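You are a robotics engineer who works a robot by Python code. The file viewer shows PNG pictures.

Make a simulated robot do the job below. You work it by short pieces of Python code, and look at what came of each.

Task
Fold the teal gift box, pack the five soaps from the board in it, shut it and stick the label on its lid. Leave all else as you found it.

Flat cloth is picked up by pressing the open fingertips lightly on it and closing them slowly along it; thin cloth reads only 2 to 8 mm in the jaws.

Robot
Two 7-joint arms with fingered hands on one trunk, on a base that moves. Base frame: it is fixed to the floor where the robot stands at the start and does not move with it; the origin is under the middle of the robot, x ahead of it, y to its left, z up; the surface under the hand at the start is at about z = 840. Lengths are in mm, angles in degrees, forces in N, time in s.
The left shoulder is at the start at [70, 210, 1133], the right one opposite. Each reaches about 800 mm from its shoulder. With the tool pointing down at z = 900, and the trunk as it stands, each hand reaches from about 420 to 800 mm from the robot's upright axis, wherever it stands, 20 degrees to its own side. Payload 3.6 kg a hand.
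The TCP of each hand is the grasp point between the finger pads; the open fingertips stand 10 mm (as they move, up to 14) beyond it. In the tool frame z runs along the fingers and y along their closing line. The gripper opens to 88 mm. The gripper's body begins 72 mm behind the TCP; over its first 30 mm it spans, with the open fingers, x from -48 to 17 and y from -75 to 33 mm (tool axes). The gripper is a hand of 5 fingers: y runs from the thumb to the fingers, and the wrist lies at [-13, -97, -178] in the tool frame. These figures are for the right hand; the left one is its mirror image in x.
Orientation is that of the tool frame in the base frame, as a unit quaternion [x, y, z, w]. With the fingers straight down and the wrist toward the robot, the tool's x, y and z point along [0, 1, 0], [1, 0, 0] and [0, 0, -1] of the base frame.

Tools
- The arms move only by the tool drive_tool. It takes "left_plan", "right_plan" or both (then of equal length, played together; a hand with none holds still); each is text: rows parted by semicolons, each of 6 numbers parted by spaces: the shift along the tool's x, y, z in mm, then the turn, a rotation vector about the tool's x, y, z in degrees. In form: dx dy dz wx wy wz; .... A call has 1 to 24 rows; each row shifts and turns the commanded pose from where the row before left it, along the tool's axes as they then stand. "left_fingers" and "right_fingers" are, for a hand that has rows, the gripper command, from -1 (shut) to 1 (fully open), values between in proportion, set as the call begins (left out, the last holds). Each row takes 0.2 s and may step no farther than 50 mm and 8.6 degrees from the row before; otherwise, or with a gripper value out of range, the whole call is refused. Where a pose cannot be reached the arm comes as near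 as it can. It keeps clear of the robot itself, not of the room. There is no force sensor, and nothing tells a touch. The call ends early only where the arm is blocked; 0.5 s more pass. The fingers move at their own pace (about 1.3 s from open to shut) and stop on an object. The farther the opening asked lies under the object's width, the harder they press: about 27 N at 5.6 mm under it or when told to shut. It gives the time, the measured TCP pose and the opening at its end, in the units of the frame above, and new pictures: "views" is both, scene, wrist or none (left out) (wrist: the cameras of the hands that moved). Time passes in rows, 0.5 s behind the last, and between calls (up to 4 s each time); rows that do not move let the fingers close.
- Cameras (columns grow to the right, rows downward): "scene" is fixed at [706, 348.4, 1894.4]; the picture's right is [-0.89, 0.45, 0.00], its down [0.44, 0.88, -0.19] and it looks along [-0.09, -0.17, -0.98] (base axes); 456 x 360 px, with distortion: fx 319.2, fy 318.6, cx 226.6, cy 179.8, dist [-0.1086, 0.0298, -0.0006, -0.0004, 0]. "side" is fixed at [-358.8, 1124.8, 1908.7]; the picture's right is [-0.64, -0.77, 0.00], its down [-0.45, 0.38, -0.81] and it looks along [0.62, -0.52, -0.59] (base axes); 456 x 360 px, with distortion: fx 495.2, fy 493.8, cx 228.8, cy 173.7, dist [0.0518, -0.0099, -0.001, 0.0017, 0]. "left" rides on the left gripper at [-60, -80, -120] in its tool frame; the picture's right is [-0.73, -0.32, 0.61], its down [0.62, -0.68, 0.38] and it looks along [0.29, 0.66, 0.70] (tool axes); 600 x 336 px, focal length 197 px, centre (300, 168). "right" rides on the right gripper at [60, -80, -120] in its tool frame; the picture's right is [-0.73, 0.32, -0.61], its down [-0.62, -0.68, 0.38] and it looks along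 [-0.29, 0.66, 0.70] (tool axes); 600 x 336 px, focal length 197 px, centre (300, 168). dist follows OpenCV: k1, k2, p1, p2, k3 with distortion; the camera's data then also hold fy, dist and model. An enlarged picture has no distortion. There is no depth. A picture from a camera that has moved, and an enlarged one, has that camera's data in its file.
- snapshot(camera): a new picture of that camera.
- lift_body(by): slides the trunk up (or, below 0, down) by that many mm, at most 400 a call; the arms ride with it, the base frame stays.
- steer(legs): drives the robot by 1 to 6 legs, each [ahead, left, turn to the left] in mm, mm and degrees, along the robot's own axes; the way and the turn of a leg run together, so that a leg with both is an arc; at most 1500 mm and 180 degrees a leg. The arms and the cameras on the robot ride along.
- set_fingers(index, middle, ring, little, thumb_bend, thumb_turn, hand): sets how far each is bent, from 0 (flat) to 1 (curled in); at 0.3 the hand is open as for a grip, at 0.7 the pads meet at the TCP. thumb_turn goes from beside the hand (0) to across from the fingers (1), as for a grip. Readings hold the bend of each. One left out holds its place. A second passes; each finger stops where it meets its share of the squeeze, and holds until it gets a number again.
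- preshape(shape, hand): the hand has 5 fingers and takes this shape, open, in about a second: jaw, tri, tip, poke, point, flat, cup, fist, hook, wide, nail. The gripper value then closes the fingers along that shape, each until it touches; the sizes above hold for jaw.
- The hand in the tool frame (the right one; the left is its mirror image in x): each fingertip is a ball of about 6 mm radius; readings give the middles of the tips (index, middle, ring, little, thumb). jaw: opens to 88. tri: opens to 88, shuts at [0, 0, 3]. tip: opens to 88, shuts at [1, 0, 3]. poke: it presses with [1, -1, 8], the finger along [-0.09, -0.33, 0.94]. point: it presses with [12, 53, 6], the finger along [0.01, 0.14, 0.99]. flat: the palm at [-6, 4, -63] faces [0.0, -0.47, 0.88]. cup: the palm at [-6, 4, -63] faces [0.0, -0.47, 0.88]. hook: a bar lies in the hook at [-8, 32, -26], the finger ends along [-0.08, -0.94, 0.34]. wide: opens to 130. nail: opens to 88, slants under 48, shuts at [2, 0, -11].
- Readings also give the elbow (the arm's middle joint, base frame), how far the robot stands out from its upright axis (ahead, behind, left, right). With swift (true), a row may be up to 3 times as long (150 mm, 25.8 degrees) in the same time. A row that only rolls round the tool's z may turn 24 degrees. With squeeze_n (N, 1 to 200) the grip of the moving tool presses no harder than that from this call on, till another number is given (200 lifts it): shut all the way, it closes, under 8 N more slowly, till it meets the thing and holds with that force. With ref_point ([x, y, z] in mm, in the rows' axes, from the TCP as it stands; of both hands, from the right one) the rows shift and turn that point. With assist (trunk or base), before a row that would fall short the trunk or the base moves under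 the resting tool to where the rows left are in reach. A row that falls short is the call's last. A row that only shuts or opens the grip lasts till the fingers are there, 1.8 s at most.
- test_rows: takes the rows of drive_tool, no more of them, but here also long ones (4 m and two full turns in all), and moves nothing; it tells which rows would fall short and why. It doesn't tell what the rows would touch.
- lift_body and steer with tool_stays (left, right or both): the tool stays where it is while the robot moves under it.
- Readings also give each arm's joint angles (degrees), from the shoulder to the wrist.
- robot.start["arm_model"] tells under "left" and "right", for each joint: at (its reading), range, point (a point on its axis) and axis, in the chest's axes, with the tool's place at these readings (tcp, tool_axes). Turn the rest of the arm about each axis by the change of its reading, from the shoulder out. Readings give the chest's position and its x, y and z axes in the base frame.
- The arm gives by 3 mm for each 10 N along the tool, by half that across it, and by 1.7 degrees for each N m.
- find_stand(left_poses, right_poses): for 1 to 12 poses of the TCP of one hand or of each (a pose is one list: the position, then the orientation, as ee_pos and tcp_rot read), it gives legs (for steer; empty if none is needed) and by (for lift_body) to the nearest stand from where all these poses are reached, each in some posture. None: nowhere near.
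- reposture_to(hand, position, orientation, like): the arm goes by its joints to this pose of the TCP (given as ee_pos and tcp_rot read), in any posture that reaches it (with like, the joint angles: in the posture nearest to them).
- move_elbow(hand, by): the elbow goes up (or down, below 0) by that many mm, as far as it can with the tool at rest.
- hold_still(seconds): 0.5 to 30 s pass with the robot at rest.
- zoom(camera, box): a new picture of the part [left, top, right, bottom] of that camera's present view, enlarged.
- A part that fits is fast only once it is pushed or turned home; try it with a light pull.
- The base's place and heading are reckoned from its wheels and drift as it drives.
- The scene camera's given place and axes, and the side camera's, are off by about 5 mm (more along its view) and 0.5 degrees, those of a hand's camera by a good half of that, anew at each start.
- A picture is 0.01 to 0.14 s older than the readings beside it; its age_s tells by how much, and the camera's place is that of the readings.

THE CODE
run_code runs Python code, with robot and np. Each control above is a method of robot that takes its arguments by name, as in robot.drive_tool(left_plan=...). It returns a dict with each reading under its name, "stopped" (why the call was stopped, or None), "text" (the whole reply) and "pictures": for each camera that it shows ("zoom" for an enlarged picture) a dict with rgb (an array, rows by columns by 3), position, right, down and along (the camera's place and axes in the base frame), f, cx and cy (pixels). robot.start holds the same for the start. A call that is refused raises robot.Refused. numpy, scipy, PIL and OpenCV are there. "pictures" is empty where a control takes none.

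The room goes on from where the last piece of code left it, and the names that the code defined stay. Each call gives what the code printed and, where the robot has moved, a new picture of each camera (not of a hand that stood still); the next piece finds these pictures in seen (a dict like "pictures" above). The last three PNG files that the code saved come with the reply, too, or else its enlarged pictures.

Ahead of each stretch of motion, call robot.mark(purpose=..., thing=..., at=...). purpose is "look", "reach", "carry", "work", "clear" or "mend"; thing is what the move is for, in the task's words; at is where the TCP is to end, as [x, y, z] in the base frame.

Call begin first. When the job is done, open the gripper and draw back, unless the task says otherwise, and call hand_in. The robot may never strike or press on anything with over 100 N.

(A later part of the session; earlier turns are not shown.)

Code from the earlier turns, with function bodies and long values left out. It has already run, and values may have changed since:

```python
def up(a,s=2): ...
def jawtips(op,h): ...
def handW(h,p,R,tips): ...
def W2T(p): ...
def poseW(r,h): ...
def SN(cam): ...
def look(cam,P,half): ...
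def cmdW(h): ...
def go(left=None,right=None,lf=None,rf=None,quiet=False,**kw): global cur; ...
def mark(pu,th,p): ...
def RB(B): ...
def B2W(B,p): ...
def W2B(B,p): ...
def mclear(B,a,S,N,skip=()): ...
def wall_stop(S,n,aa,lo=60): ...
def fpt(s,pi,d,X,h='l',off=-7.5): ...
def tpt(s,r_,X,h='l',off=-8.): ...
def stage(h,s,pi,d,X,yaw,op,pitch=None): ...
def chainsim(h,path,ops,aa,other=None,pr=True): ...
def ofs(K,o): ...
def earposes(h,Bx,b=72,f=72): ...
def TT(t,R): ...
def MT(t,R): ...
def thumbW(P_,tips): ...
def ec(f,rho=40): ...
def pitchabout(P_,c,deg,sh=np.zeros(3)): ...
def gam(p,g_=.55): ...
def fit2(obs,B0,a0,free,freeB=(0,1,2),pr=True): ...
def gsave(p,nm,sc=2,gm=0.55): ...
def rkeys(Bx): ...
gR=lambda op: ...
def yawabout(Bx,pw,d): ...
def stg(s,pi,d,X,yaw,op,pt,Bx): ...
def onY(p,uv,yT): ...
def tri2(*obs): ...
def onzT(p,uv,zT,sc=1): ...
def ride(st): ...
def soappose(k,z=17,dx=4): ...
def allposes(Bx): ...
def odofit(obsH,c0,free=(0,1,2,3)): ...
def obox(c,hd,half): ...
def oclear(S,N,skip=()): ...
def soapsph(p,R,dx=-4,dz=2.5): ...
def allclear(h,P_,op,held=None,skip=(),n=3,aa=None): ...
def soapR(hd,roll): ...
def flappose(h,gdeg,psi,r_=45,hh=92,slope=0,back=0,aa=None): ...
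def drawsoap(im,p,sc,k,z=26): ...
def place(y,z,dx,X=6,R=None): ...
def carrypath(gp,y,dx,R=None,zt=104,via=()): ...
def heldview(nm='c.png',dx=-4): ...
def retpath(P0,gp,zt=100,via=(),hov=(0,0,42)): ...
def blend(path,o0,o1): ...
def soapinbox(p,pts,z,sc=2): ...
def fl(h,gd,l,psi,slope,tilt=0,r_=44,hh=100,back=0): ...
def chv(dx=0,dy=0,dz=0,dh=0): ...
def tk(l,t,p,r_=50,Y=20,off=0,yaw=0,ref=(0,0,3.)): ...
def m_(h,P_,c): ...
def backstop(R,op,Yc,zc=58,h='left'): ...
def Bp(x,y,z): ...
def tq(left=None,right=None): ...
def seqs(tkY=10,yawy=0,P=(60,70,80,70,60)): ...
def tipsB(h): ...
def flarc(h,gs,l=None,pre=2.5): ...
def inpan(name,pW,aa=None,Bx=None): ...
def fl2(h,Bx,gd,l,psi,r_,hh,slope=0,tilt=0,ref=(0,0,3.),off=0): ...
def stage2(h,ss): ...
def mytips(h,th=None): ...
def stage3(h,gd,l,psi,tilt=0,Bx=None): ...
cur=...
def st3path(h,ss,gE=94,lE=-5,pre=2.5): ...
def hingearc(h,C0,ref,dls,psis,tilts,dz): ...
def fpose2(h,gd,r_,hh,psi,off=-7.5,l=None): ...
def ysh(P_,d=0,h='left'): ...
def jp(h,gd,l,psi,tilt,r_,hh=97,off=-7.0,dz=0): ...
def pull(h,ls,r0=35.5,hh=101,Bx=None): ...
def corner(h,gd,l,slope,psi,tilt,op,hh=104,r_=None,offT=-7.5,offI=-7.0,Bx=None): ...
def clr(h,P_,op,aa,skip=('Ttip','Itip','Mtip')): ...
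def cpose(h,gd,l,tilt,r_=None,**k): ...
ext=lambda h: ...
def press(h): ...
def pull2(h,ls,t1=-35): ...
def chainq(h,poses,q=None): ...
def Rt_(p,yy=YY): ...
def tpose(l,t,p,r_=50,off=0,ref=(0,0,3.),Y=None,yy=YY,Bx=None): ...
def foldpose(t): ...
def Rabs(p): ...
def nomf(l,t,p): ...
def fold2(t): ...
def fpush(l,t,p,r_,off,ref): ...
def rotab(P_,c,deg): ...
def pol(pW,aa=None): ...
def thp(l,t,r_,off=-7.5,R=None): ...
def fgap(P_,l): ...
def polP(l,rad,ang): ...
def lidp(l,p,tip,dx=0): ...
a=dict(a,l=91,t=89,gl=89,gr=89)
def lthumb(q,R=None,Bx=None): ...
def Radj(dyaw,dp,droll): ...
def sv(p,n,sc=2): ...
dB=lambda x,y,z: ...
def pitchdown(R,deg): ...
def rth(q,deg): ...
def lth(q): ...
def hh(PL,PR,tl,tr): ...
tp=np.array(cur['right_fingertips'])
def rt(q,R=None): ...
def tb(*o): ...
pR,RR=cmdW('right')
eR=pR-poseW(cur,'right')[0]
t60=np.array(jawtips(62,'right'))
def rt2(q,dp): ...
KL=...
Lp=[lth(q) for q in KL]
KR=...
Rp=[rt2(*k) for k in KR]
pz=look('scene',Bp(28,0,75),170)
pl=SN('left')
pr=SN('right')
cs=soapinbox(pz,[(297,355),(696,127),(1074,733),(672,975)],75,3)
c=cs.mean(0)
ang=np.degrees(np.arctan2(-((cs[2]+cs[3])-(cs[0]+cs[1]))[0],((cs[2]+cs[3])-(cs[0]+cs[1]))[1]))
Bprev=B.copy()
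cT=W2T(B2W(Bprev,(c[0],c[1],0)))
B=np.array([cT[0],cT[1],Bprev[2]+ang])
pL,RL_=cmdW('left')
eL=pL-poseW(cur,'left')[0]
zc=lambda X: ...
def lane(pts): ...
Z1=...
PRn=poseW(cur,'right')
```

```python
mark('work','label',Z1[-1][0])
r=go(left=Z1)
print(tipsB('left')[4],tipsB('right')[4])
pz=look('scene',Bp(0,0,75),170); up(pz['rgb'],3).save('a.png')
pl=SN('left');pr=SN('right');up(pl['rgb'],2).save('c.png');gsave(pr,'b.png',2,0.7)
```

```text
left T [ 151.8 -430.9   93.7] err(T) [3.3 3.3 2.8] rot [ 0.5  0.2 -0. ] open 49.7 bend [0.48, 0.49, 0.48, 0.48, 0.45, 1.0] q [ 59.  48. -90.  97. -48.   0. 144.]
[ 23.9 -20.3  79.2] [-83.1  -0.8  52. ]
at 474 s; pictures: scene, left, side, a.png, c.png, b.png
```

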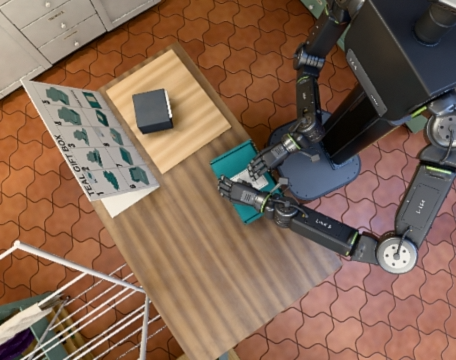

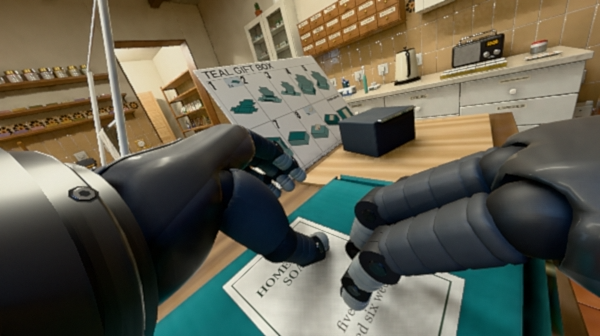

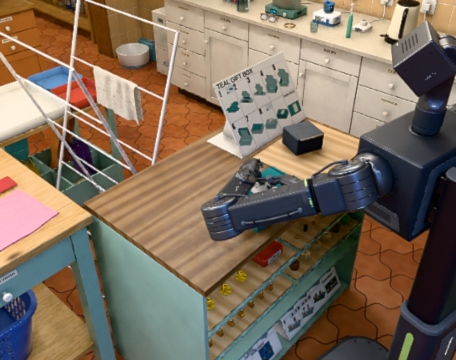

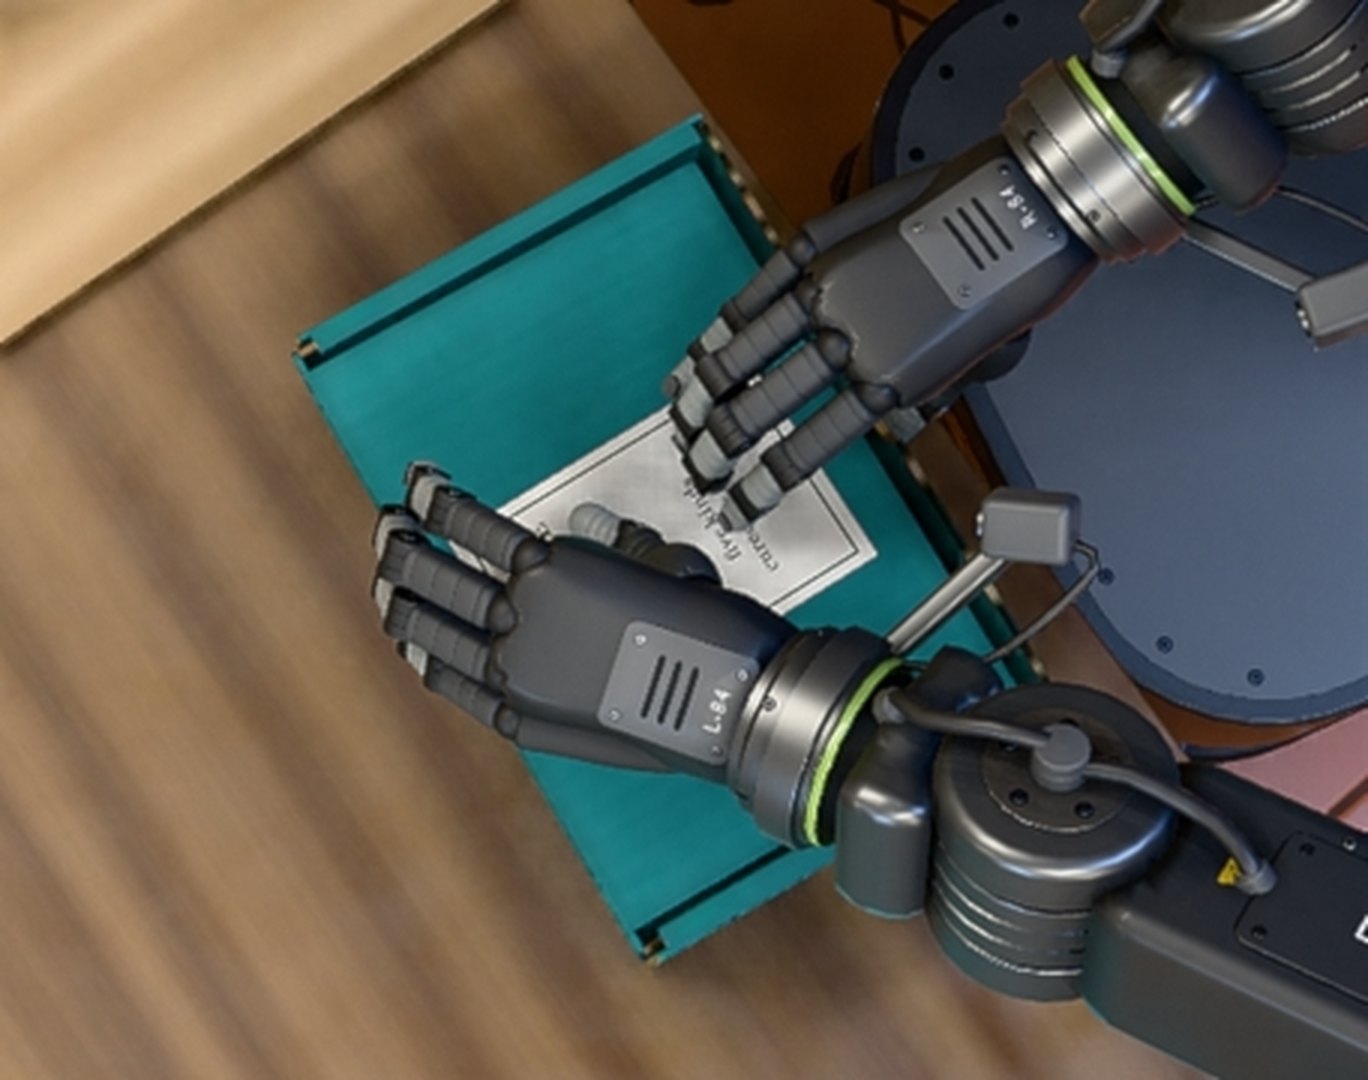

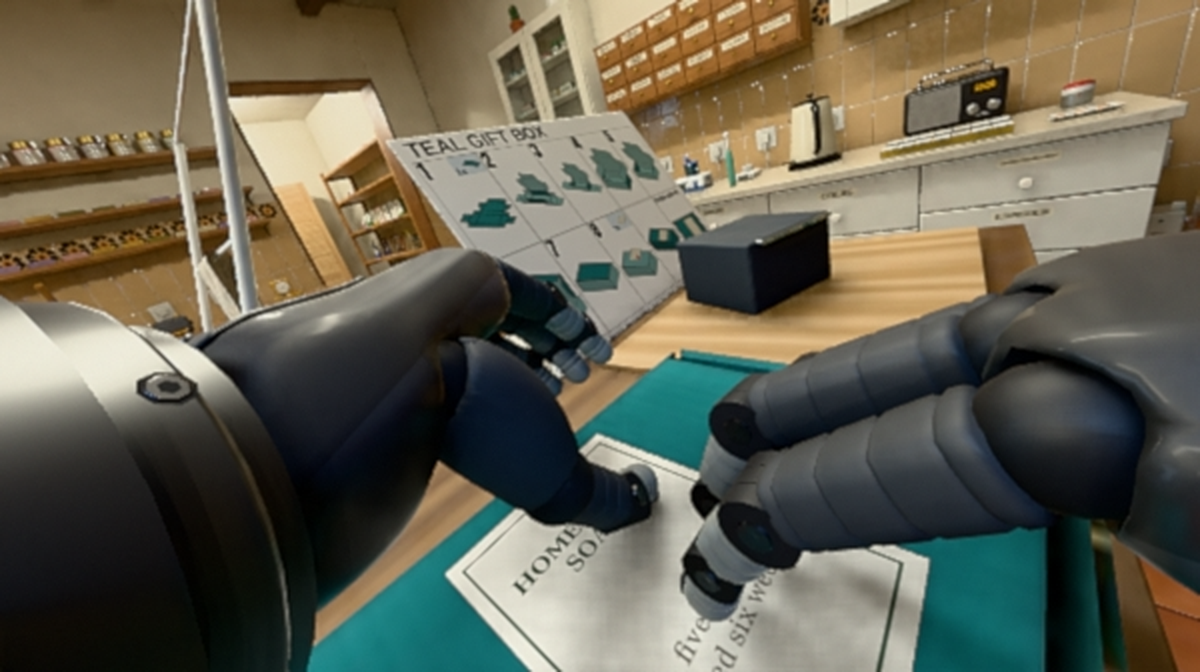

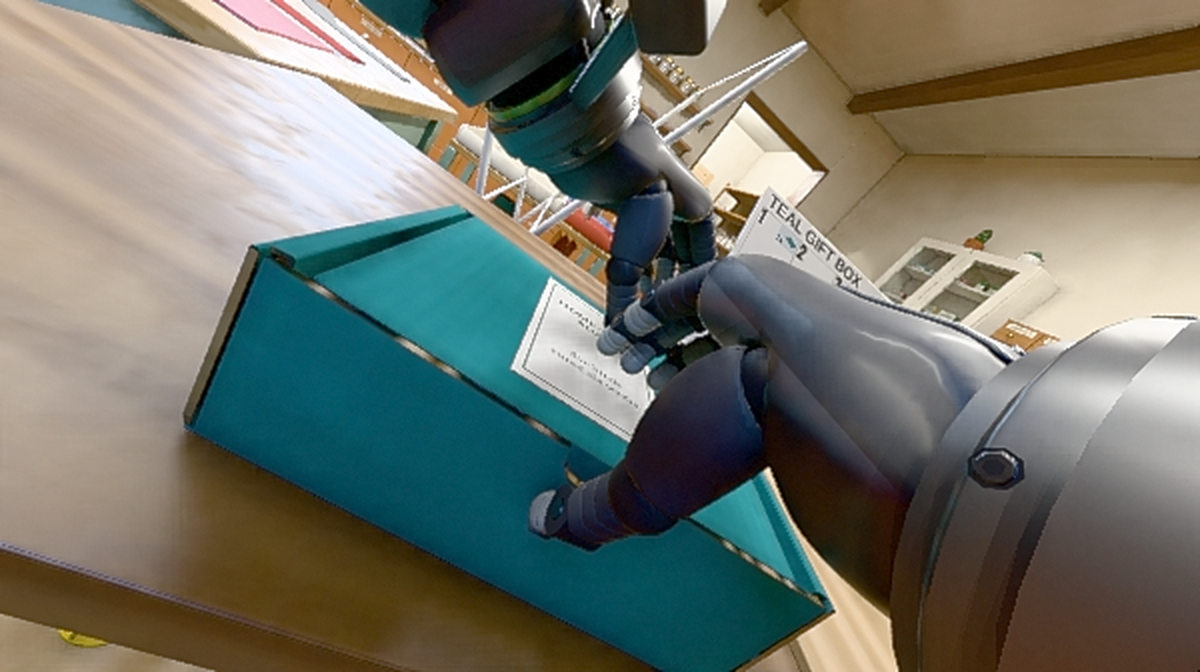

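```python
z1=look('scene',Bp(0,-110,75),95); up(z1['rgb'],3).save('a.png')
z4=look('scene',Bp(70,105,60),70); up(z4['rgb'],3).save('b.png')
z5=robot.zoom(camera='left',box=[300,150,400,206])['pictures']['zoom'];gsave(z5,'c.png',2,0.7)
```

```text
at 474 s; pictures: a.png, b.png, c.png
```

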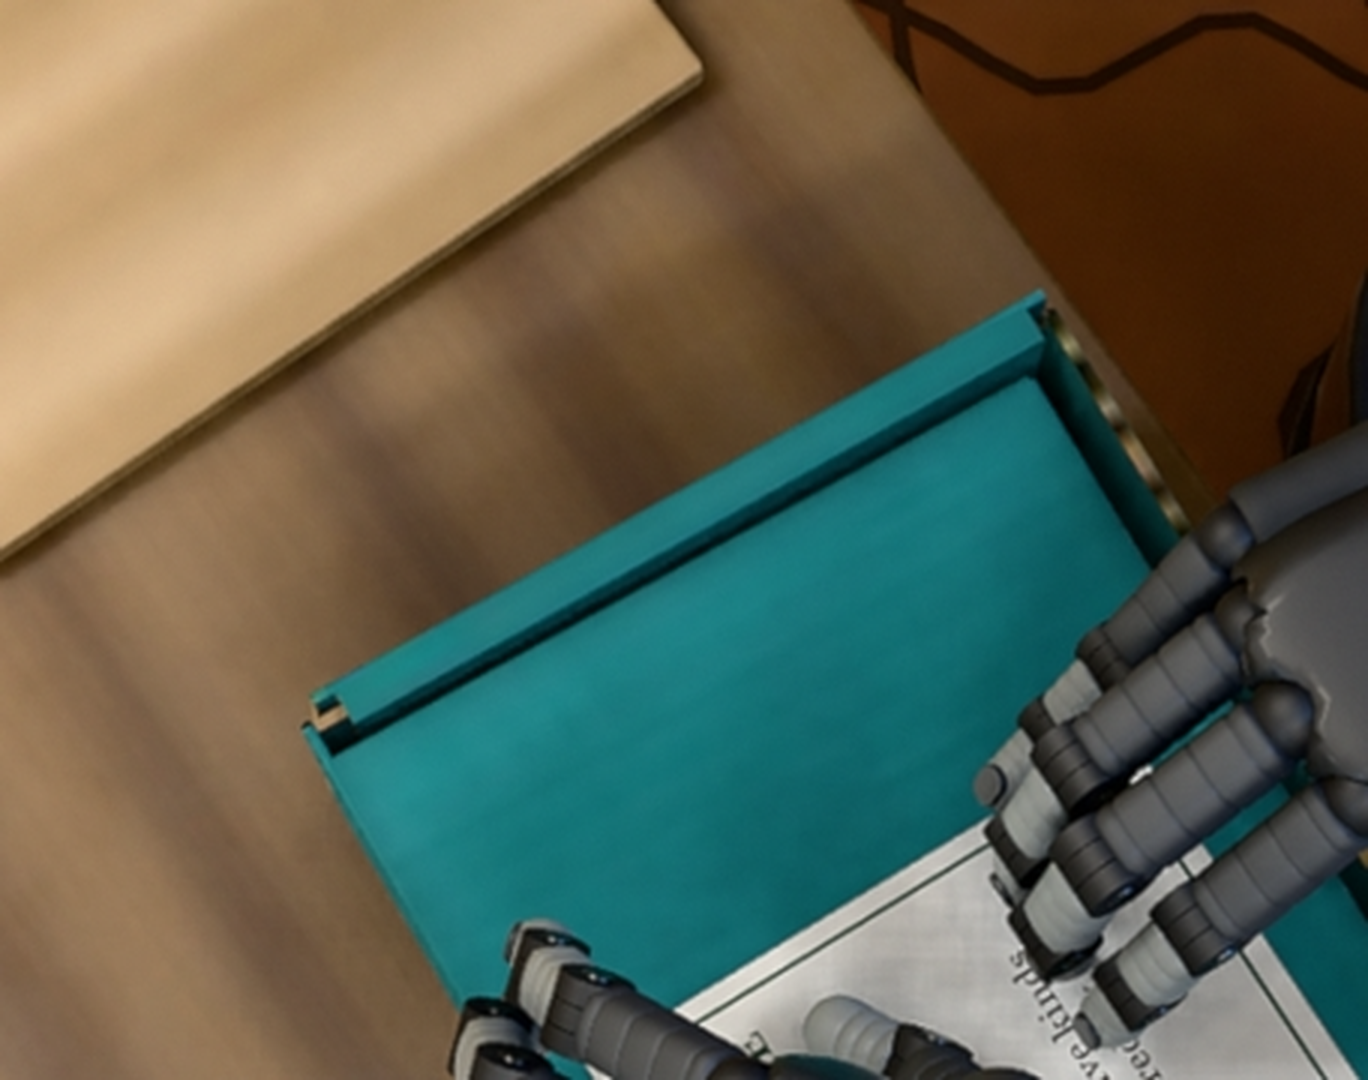

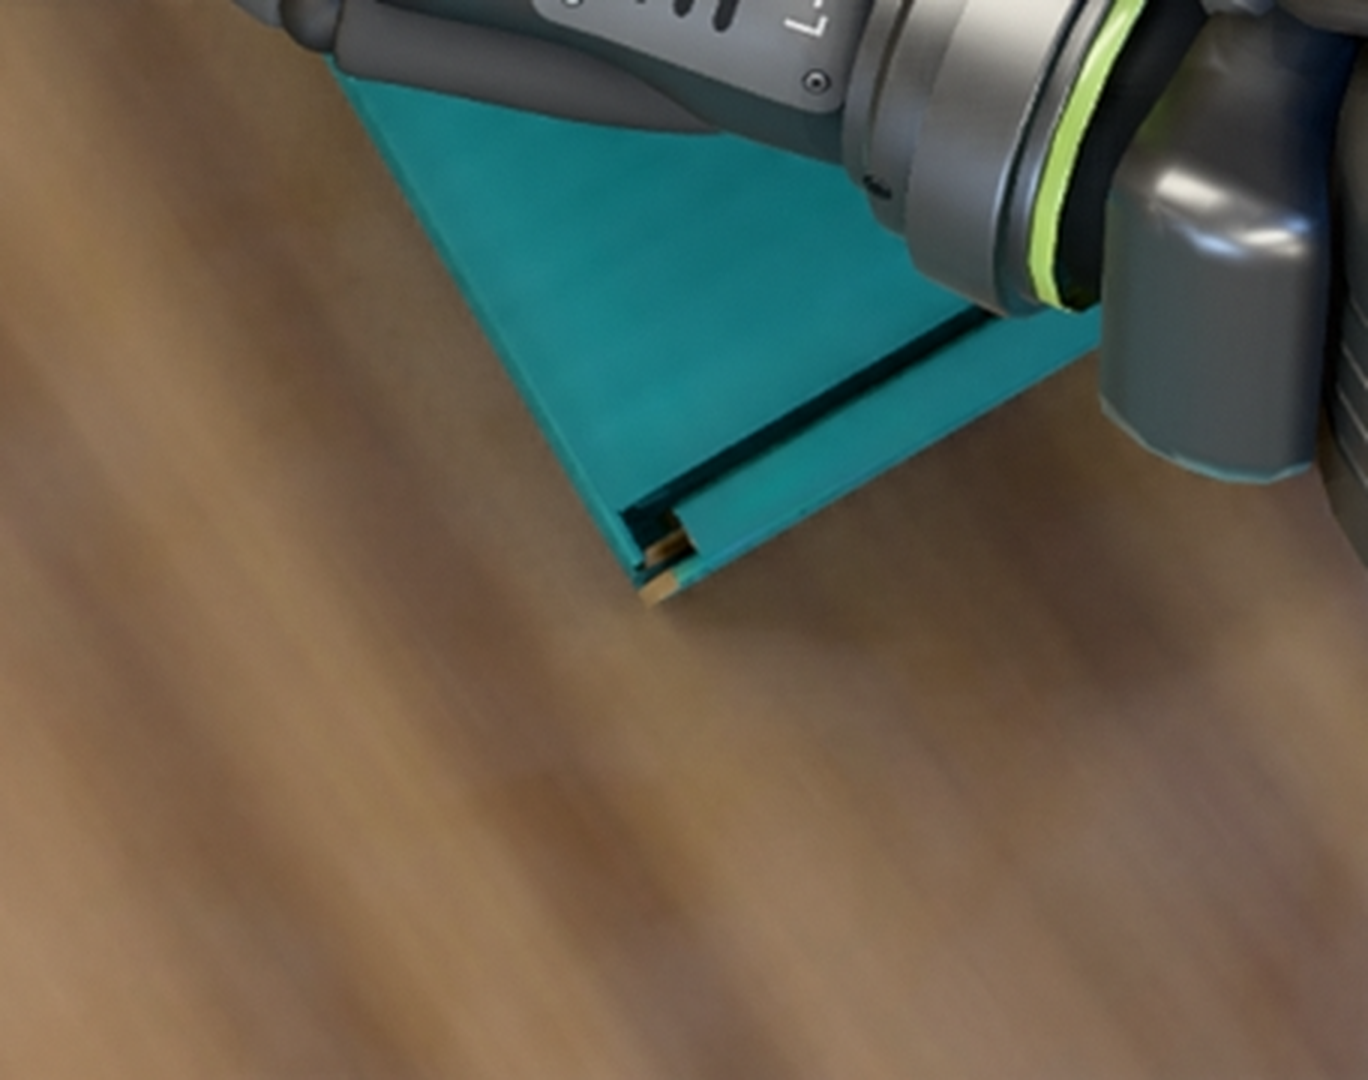

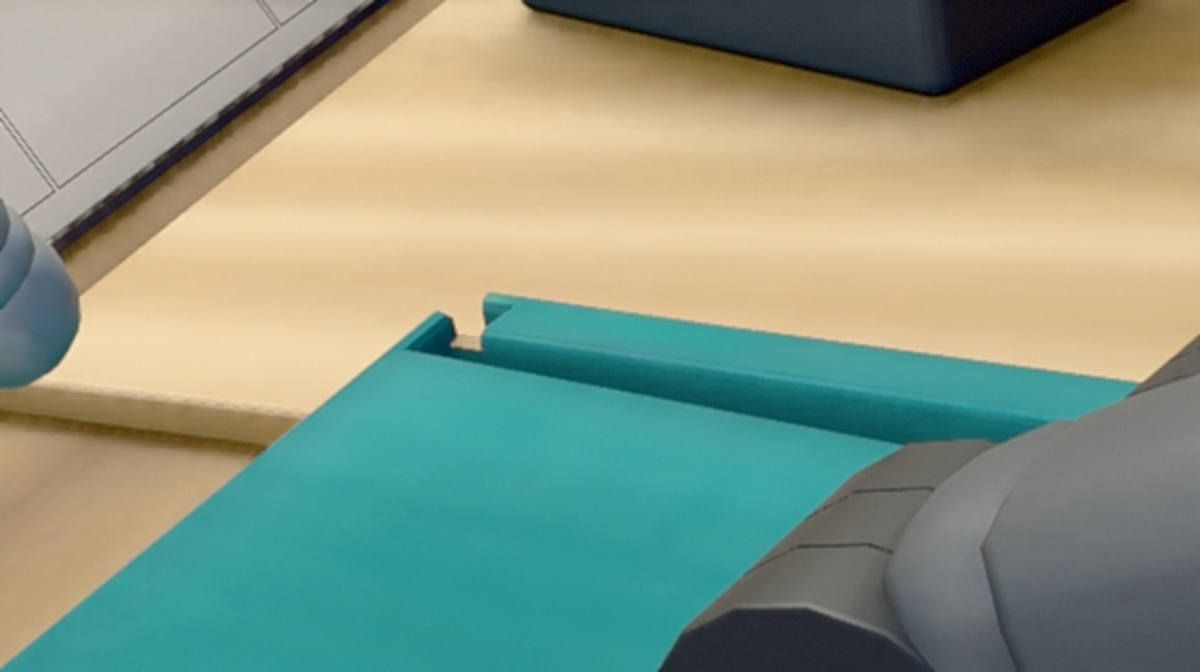

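```python
q1=soapinbox(z1,[(315,694),(1043,291),(303,726)],75,3);q2=soapinbox(z4,[(680,589),(630,582)],75,3);print(q1.round(1),q2.round(1))
print('label',soapinbox(pz,[(878,553)],71.5,3).round(1),soapinbox(pl,[(597,433),(445,574)],74.5,2).round(1))
dY=(q1[0,1]+q2[0,1])/2; dX=(q1[0,0]+q1[1,0])/2*0.5+ (q2[0,0]-74.5)*0.5; print(dX,dY)
pR,RR=cmdW('right');thR=np.array(t60[4]); tipW=pR+RR@thR
def rrot(dp,d=(0,0,0)):
    R=pitchdown(RR,dp);return (tipW+dB(*d)-R@thR,R)
y0=-1.5
ptsL=[(14,-23,5.5),(8,-23,5.5),(3,-23,5.5),(1,-19,4.5),(2,-8,4),(2,4,4),(2,15,4),(1,23,4.5),(-5,25,5.5),(-12,25,5.5),(-19,25,5.5),(-22,25,5)]
Lp=[lth((x,y,79.7+(x-44)*0.034-d)) for x,y,d in ptsL]
Rp=[rrot(dp,(dx,0,0)) for dp,dx in [(-7,0.3),(-14,.6),(-20,1),(-23,1),(-24,1),(-24,1),(-24,1),(-24,1),(-24,1),(-24,1),(-24,1),(-24,1)]]
print(tq(left=Lp,right=Rp))
for k in range(len(Rp)):
    S,N=handW('right',Rp[k][0]-eR,Rp[k][1],t60)
    S2,N2=handW('left',Lp[k][0]-eL,Lp[k][1],np.array(cur['left_fingertips']))
    print(k,hh(Lp[k],Rp[k],cur['left_fingertips'],t60),[(round(c[0],1),c[1]) for c in sorted(mclear(B,a,S,list(N))+oclear(S,list(N),()))[:4]])
```

```text
[[  71.6 -120.1   75. ]
 [ -79.  -118.2   75. ]
 [  76.4 -116.1   75. ]] [[ 75.2 110.1  75. ]
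 [ 80.3 106.1  75. ]]
label [[-52.3  34.7  71.5]] [[ 64.4 -39.7  74.5]
 [ 61.5  37.3  74.5]]
-1.5030126536012993 -4.954640055009499
['every row is in reach']
0 (np.float64(18.4), 'Tbase', 'Mmid') [(-1.3, 'f:Ttip'), (1.7, 't:Ttip'), (8.8, 'l:Tmid'), (42.5, 'base:Ttip')]
1 (np.float64(18.9), 'Tbase', 'Mtip') [(-1.6, 'f:Ttip'), (1.4, 't:Ttip'), (9.9, 'l:Ttip'), (42.5, 'base:Ttip')]
2 (np.float64(18.7), 'Tbase', 'Mtip') [(-2.0, 'f:Ttip'), (1.0, 't:Ttip'), (10.5, 'l:Ttip'), (42.4, 'base:Ttip')]
3 (np.float64(19.8), 'Tbase', 'Itip') [(-2.0, 'f:Ttip'), (1.0, 't:Ttip'), (10.9, 'l:Ttip'), (42.4, 'base:Ttip')]
4 (np.float64(23.8), 'Tbase', 'Itip') [(-2.0, 'f:Ttip'), (1.0, 't:Ttip'), (11.1, 'l:Ttip'), (42.4, 'base:Ttip')]
5 (np.float64(28.5), 'Tbase', 'Itip') [(-2.0, 'f:Ttip'), (1.0, 't:Ttip'), (11.1, 'l:Ttip'), (42.4, 'base:Ttip')]
6 (np.float64(33.8), 'Tmid', 'Itip') [(-2.0, 'f:Ttip'), (1.0, 't:Ttip'), (11.1, 'l:Ttip'), (42.4, 'base:Ttip')]
7 (np.float64(38.0), 'Tmid', 'Itip') [(-2.0, 'f:Ttip'), (1.0, 't:Ttip'), (11.1, 'l:Ttip'), (42.4, 'base:Ttip')]
8 (np.float64(35.7), 'Tmid', 'Itip') [(-2.0, 'f:Ttip'), (1.0, 't:Ttip'), (11.1, 'l:Ttip'), (42.4, 'base:Ttip')]
9 (np.float64(31.8), 'Tmid', 'Itip') [(-2.0, 'f:Ttip'), (1.0, 't:Ttip'), (11.1, 'l:Ttip'), (42.4, 'base:Ttip')]
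10 (np.float64(28.7), 'Tmid', 'Itip') [(-2.0, 'f:Ttip'), (1.0, 't:Ttip'), (11.1, 'l:Ttip'), (42.4, 'base:Ttip')]
11 (np.float64(27.3), 'Tmid', 'Itip') [(-2.0, 'f:Ttip'), (1.0, 't:Ttip'), (11.1, 'l:Ttip'), (42.4, 'base:Ttip')]
at 474 s; pictures: scene, side
```

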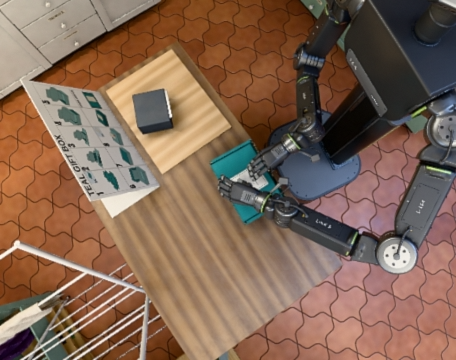

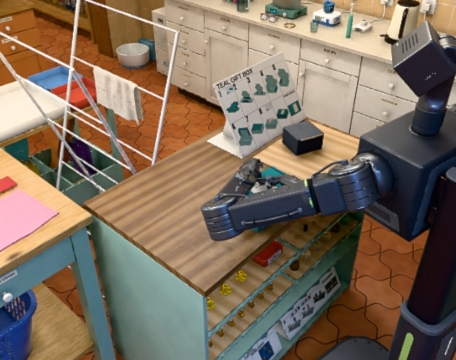

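```python
mark('work','label',Lp[-1][0])
r=go(left=Lp,right=Rp)
print(tipsB('left')[4],tipsB('right')[4])
pz=look('scene',Bp(0,0,75),170); up(pz['rgb'],3).save('a.png')
z1=look('scene',Bp(0,-110,75),95); up(z1['rgb'],3).save('b.png')
pl=SN('left');pr=SN('right');up(pl['rgb'],2).save('c.png')
```

```text
left T [ 114.  -381.9   91.6] err(T) [3.2 1.7 2.1] rot [ 0.2 -0.   0.1] open 45.4 bend [0.48, 0.49, 0.48, 0.48, 0.52, 1.0] q [ 48.  58. -80. 106. -48.   2. 138.]
right T [  49.3 -392.4   82.8] err(T) [-2.6 -1.6 -1.3] rot [0.  0.1 0.2] open 59.2 bend [0.42, 0.42, 0.42, 0.42, 0.45, 0.99] q [  3.  10. -62. 105. -77. -53.  86.]
[-14.9  22.7  77.5] [-80.6  -2.   52.3]
at 477 s; pictures: scene, right, left, side, a.png, b.png, c.png
```

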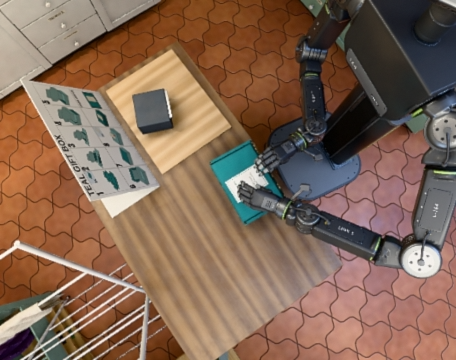

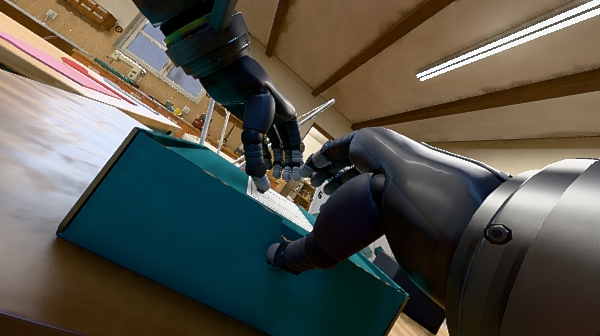

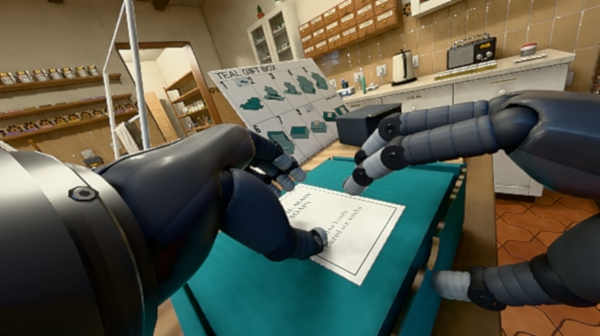

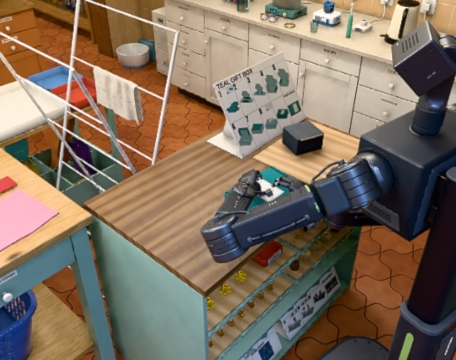

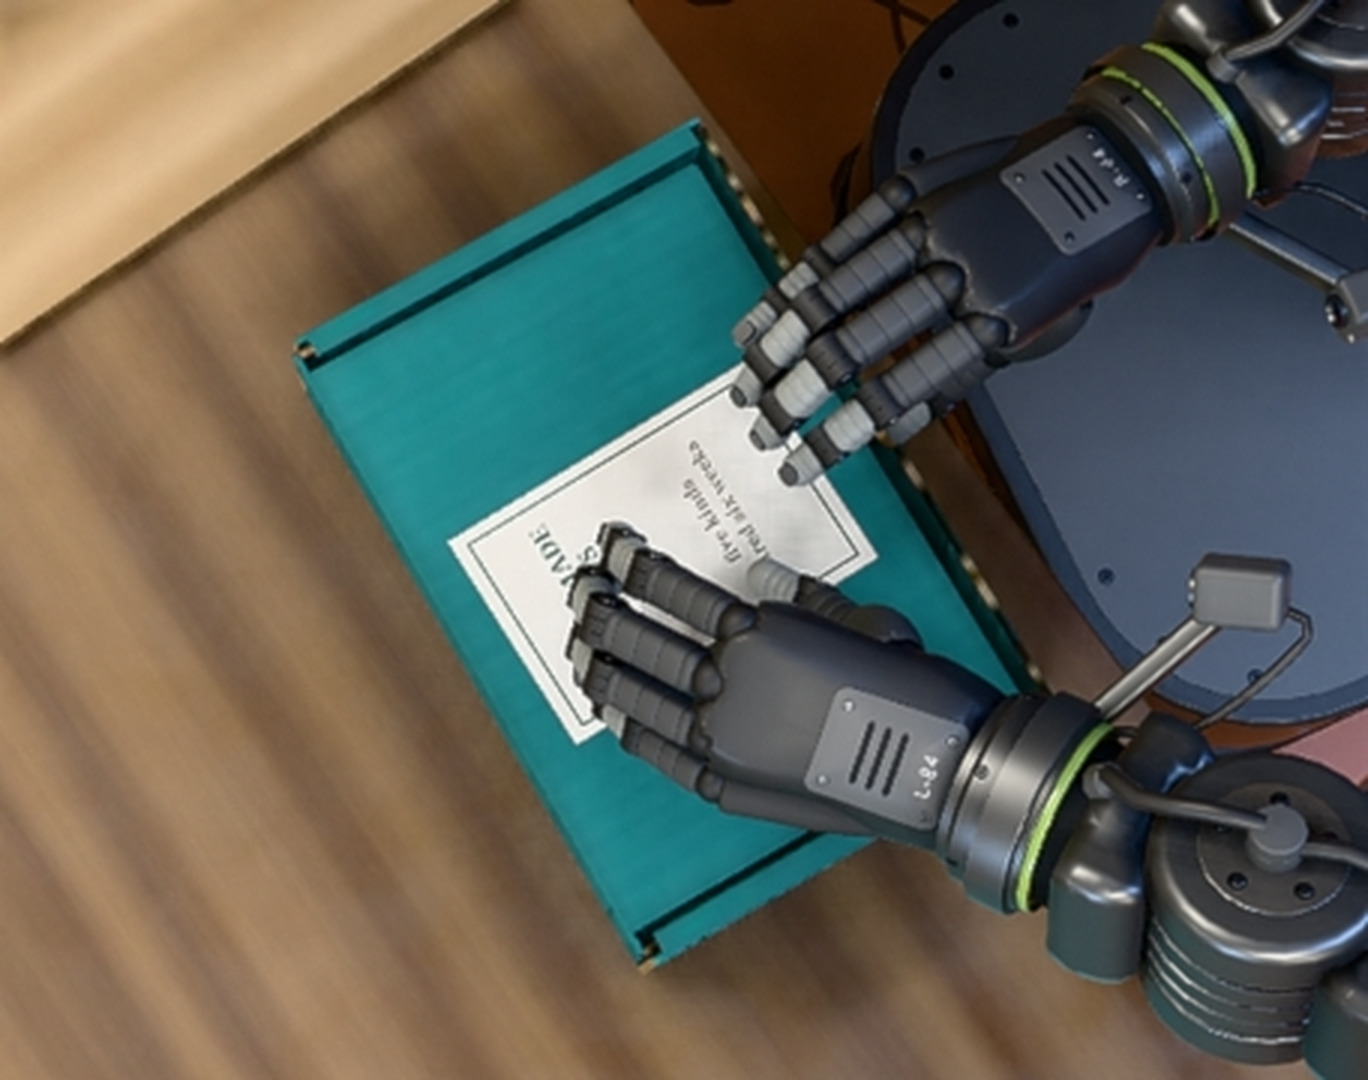

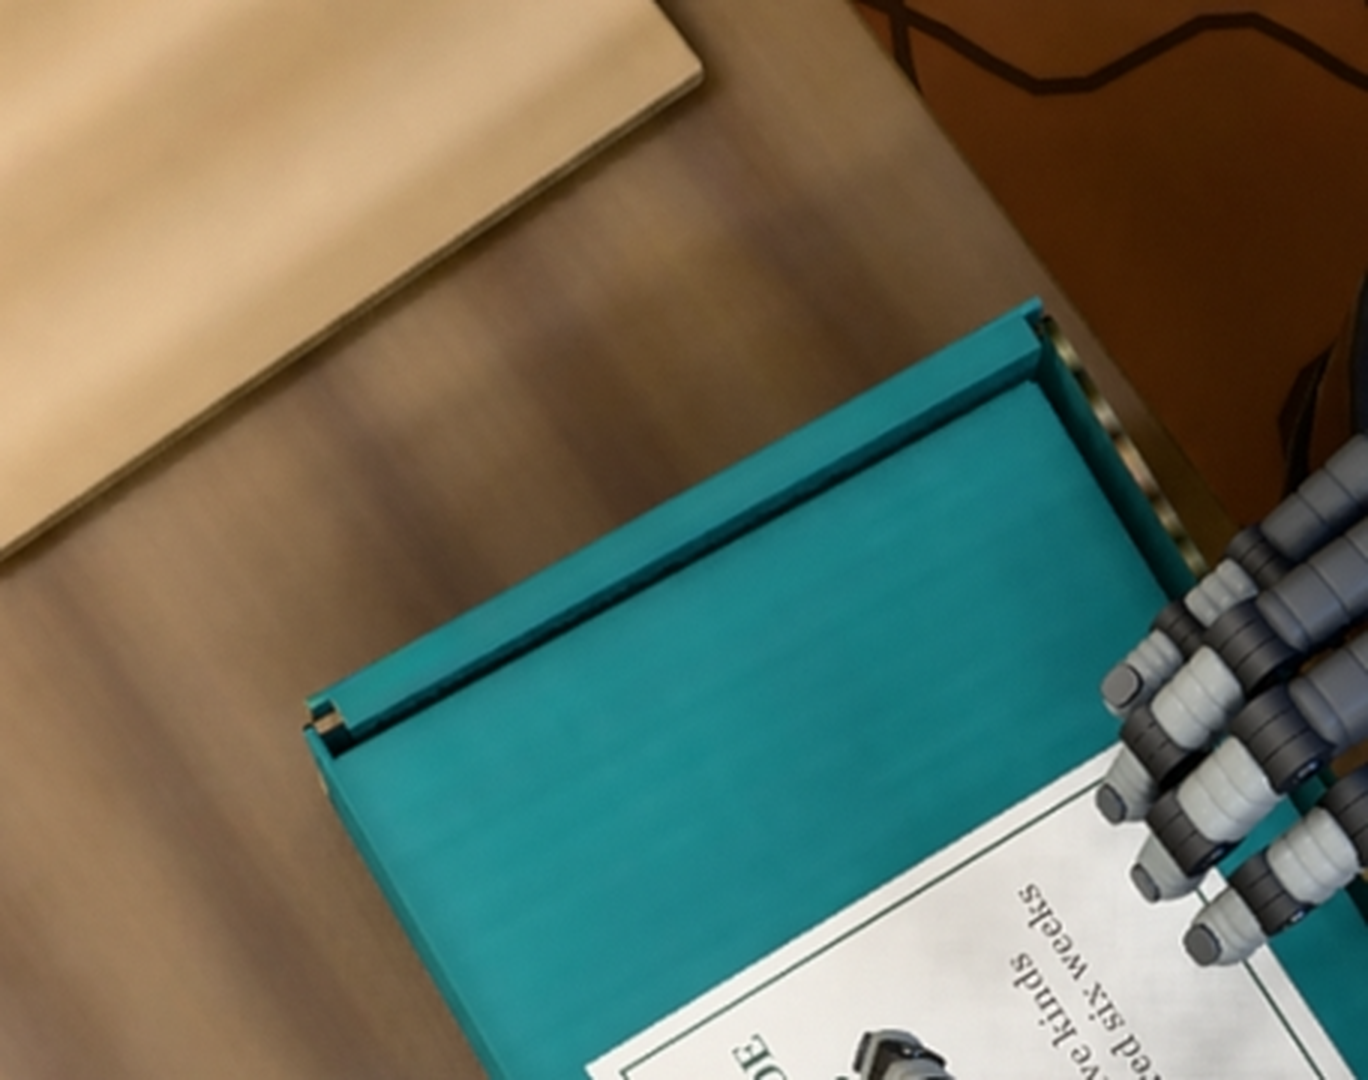

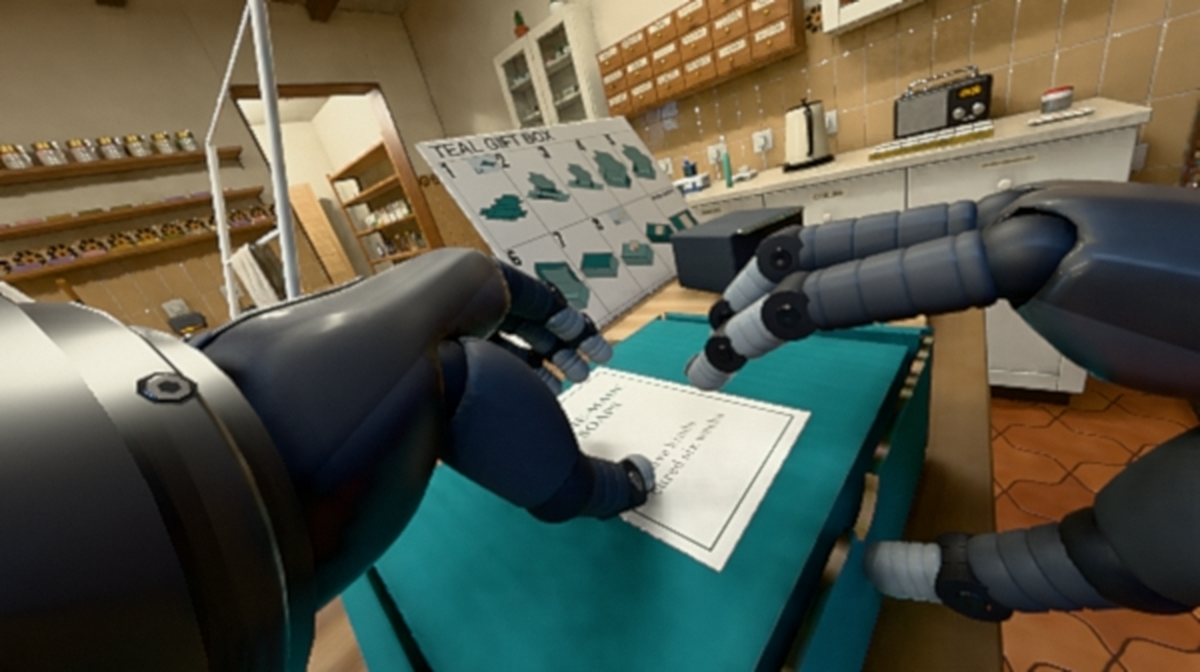

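```python
pR,RR=cmdW('right')
ptsL=[(-21,23,4),(-20,16,3.5),(-19,6,3.5),(-19,-6,3.5),(-19,-17,3.5),(-22,-24,3.5),(-30,-26,4),(-38,-26,4),(-44,-22,4),(-44,-12,4),(-43,0,4.5),(-42,12,4.5),(-42,22,4.5),(-42,26,4),(-42,26,-3),(-41,28,-13),(-39,33,-24)]
Lp=[lth((x,y,79.7+(x-44)*0.034-d)) for x,y,d in ptsL]
dR=[((-8,0,2),0),((-18,-7,10),0),((-26,-24,25),1),((-30,-48,44),3),((-31,-76,62),5),((-30,-104,78),7),((-28,-128,90),9),((-26,-144,97),10),((-25,-150,100),10)]
Rp=[(pR+dB(*d),pitchdown(RR,dp)) for d,dp in dR];Rp+= [Rp[-1]]*(len(Lp)-len(Rp))
print(tq(left=Lp,right=Rp))
tw=np.array([[5,72,-11],[-9,73,-10],[-23,73,-13],[-36,68,-28],[0,-71,-11]],float)
for k in range(len(Rp)):
    o=[]
    for tt in (t60,tw):
        S,N=handW('right',Rp[k][0]-eR,Rp[k][1],tt)
        o.append([(round(c[0],1),c[1]) for c in sorted(mclear(B,a,S,list(N))+oclear(S,list(N),()))[:1]])
    print(k,hh(Lp[k],Rp[k],cur['left_fingertips'],t60),hh(Lp[k],Rp[k],cur['left_fingertips'],tw)[0],o)
```

```text
['every row is in reach']
0 (np.float64(29.0), 'Tmid', 'Itip') 37.5 [[(5.9, 'f:Ttip')], [(28.4, 'table:Ttip')]]
1 (np.float64(38.6), 'Tbase', 'Itip') 46.1 [[(15.9, 'f:Ttip')], [(39.4, 'table:Ttip')]]
2 (np.float64(53.4), 'Tbase', 'Itip') 59.3 [[(24.8, 'f:Ttip')], [(55.0, 'f:Ttip')]]
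3 (np.float64(71.0), 'Tbase', 'Itip') 74.4 [[(36.6, 'f:Ttip')], [(60.9, 'f:Ttip')]]
4 (np.float64(86.8), 'palm', 'Itip') 92.9 [[(50.2, 'f:Ttip')], [(67.9, 'f:Ttip')]]
5 (np.float64(102.5), 'Iprox', 'Itip') 112.8 [[(62.7, 'sr:Ttip')], [(75.0, 'sr:Ttip')]]
6 (np.float64(115.0), 'Iprox', 'Itip') 129.8 [[(74.3, 'sr:Ttip')], [(83.8, 'sr:Ttip')]]
7 (np.float64(123.9), 'Iprox', 'Itip') 141.1 [[(84.4, 'sr:Ttip')], [(91.9, 'sr:Ttip')]]
8 (np.float64(129.8), 'Iprox', 'Itip') 148.0 [[(88.7, 'sr:Ttip')], [(95.3, 'sr:Ttip')]]
9 (np.float64(137.3), 'Iprox', 'Itip') 154.8 [[(88.7, 'sr:Ttip')], [(95.3, 'sr:Ttip')]]
10 (np.float64(147.3), 'Iprox', 'Itip') 164.0 [[(88.7, 'sr:Ttip')], [(95.3, 'sr:Ttip')]]
11 (np.float64(157.0), 'Imid', 'Itip') 173.1 [[(88.7, 'sr:Ttip')], [(95.3, 'sr:Ttip')]]
12 (np.float64(164.9), 'Imid', 'Itip') 180.8 [[(88.7, 'sr:Ttip')], [(95.3, 'sr:Ttip')]]
13 (np.float64(167.8), 'Imid', 'Itip') 183.7 [[(88.7, 'sr:Ttip')], [(95.3, 'sr:Ttip')]]
14 (np.float64(164.2), 'Imid', 'Itip') 179.7 [[(88.7, 'sr:Ttip')], [(95.3, 'sr:Ttip')]]
15 (np.float64(161.3), 'Imid', 'Itip') 176.2 [[(88.7, 'sr:Ttip')], [(95.3, 'sr:Ttip')]]
16 (np.float64(161.5), 'Imid', 'Itip') 174.8 [[(88.7, 'sr:Ttip')], [(95.3, 'sr:Ttip')]]
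at 477 s; pictures: scene, side
```

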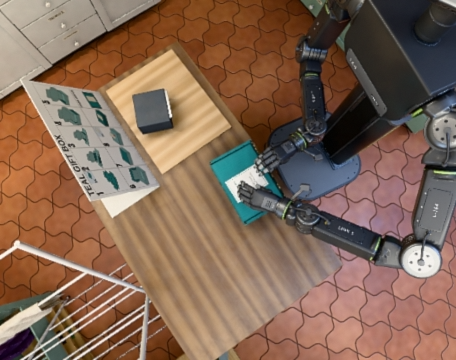

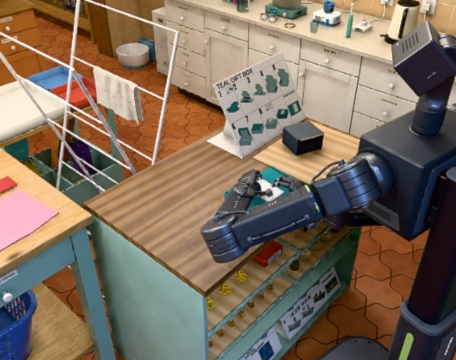

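```python
mark('work','label',Lp[-1][0])
r=go(left=Lp,right=Rp,rf=1.0)
print(tipsB('left')[4],tipsB('right')[4])
pz=look('scene',Bp(0,0,75),170); up(pz['rgb'],3).save('a.png')
pl=SN('left');pr=SN('right');up(pl['rgb'],2).save('c.png');gsave(pr,'b.png',2,0.7)
```

```text
left T [  96.5 -374.2  118.1] err(T) [2.  0.3 0.2] rot [0.1 0.2 0.2] open 49.9 bend [0.48, 0.49, 0.48, 0.48, 0.46, 1.0] q [ 57.  63. -89. 114. -52.  -2. 146.]
right T [  14.9 -538.7  181.1] err(T) [-1.8 -0.  -3. ] rot [-0.1  0.2  0.1] open 130.0 bend [0.14, 0.15, 0.12, 0.01, 0.0, 1.0] q [  3.  35. -46. 144. -35. -63.  60.]
[-37.7  30.7 102.1] [-146.2 -150.4  141. ]
at 481 s; pictures: scene, right, left, side, a.png, c.png, b.png
```

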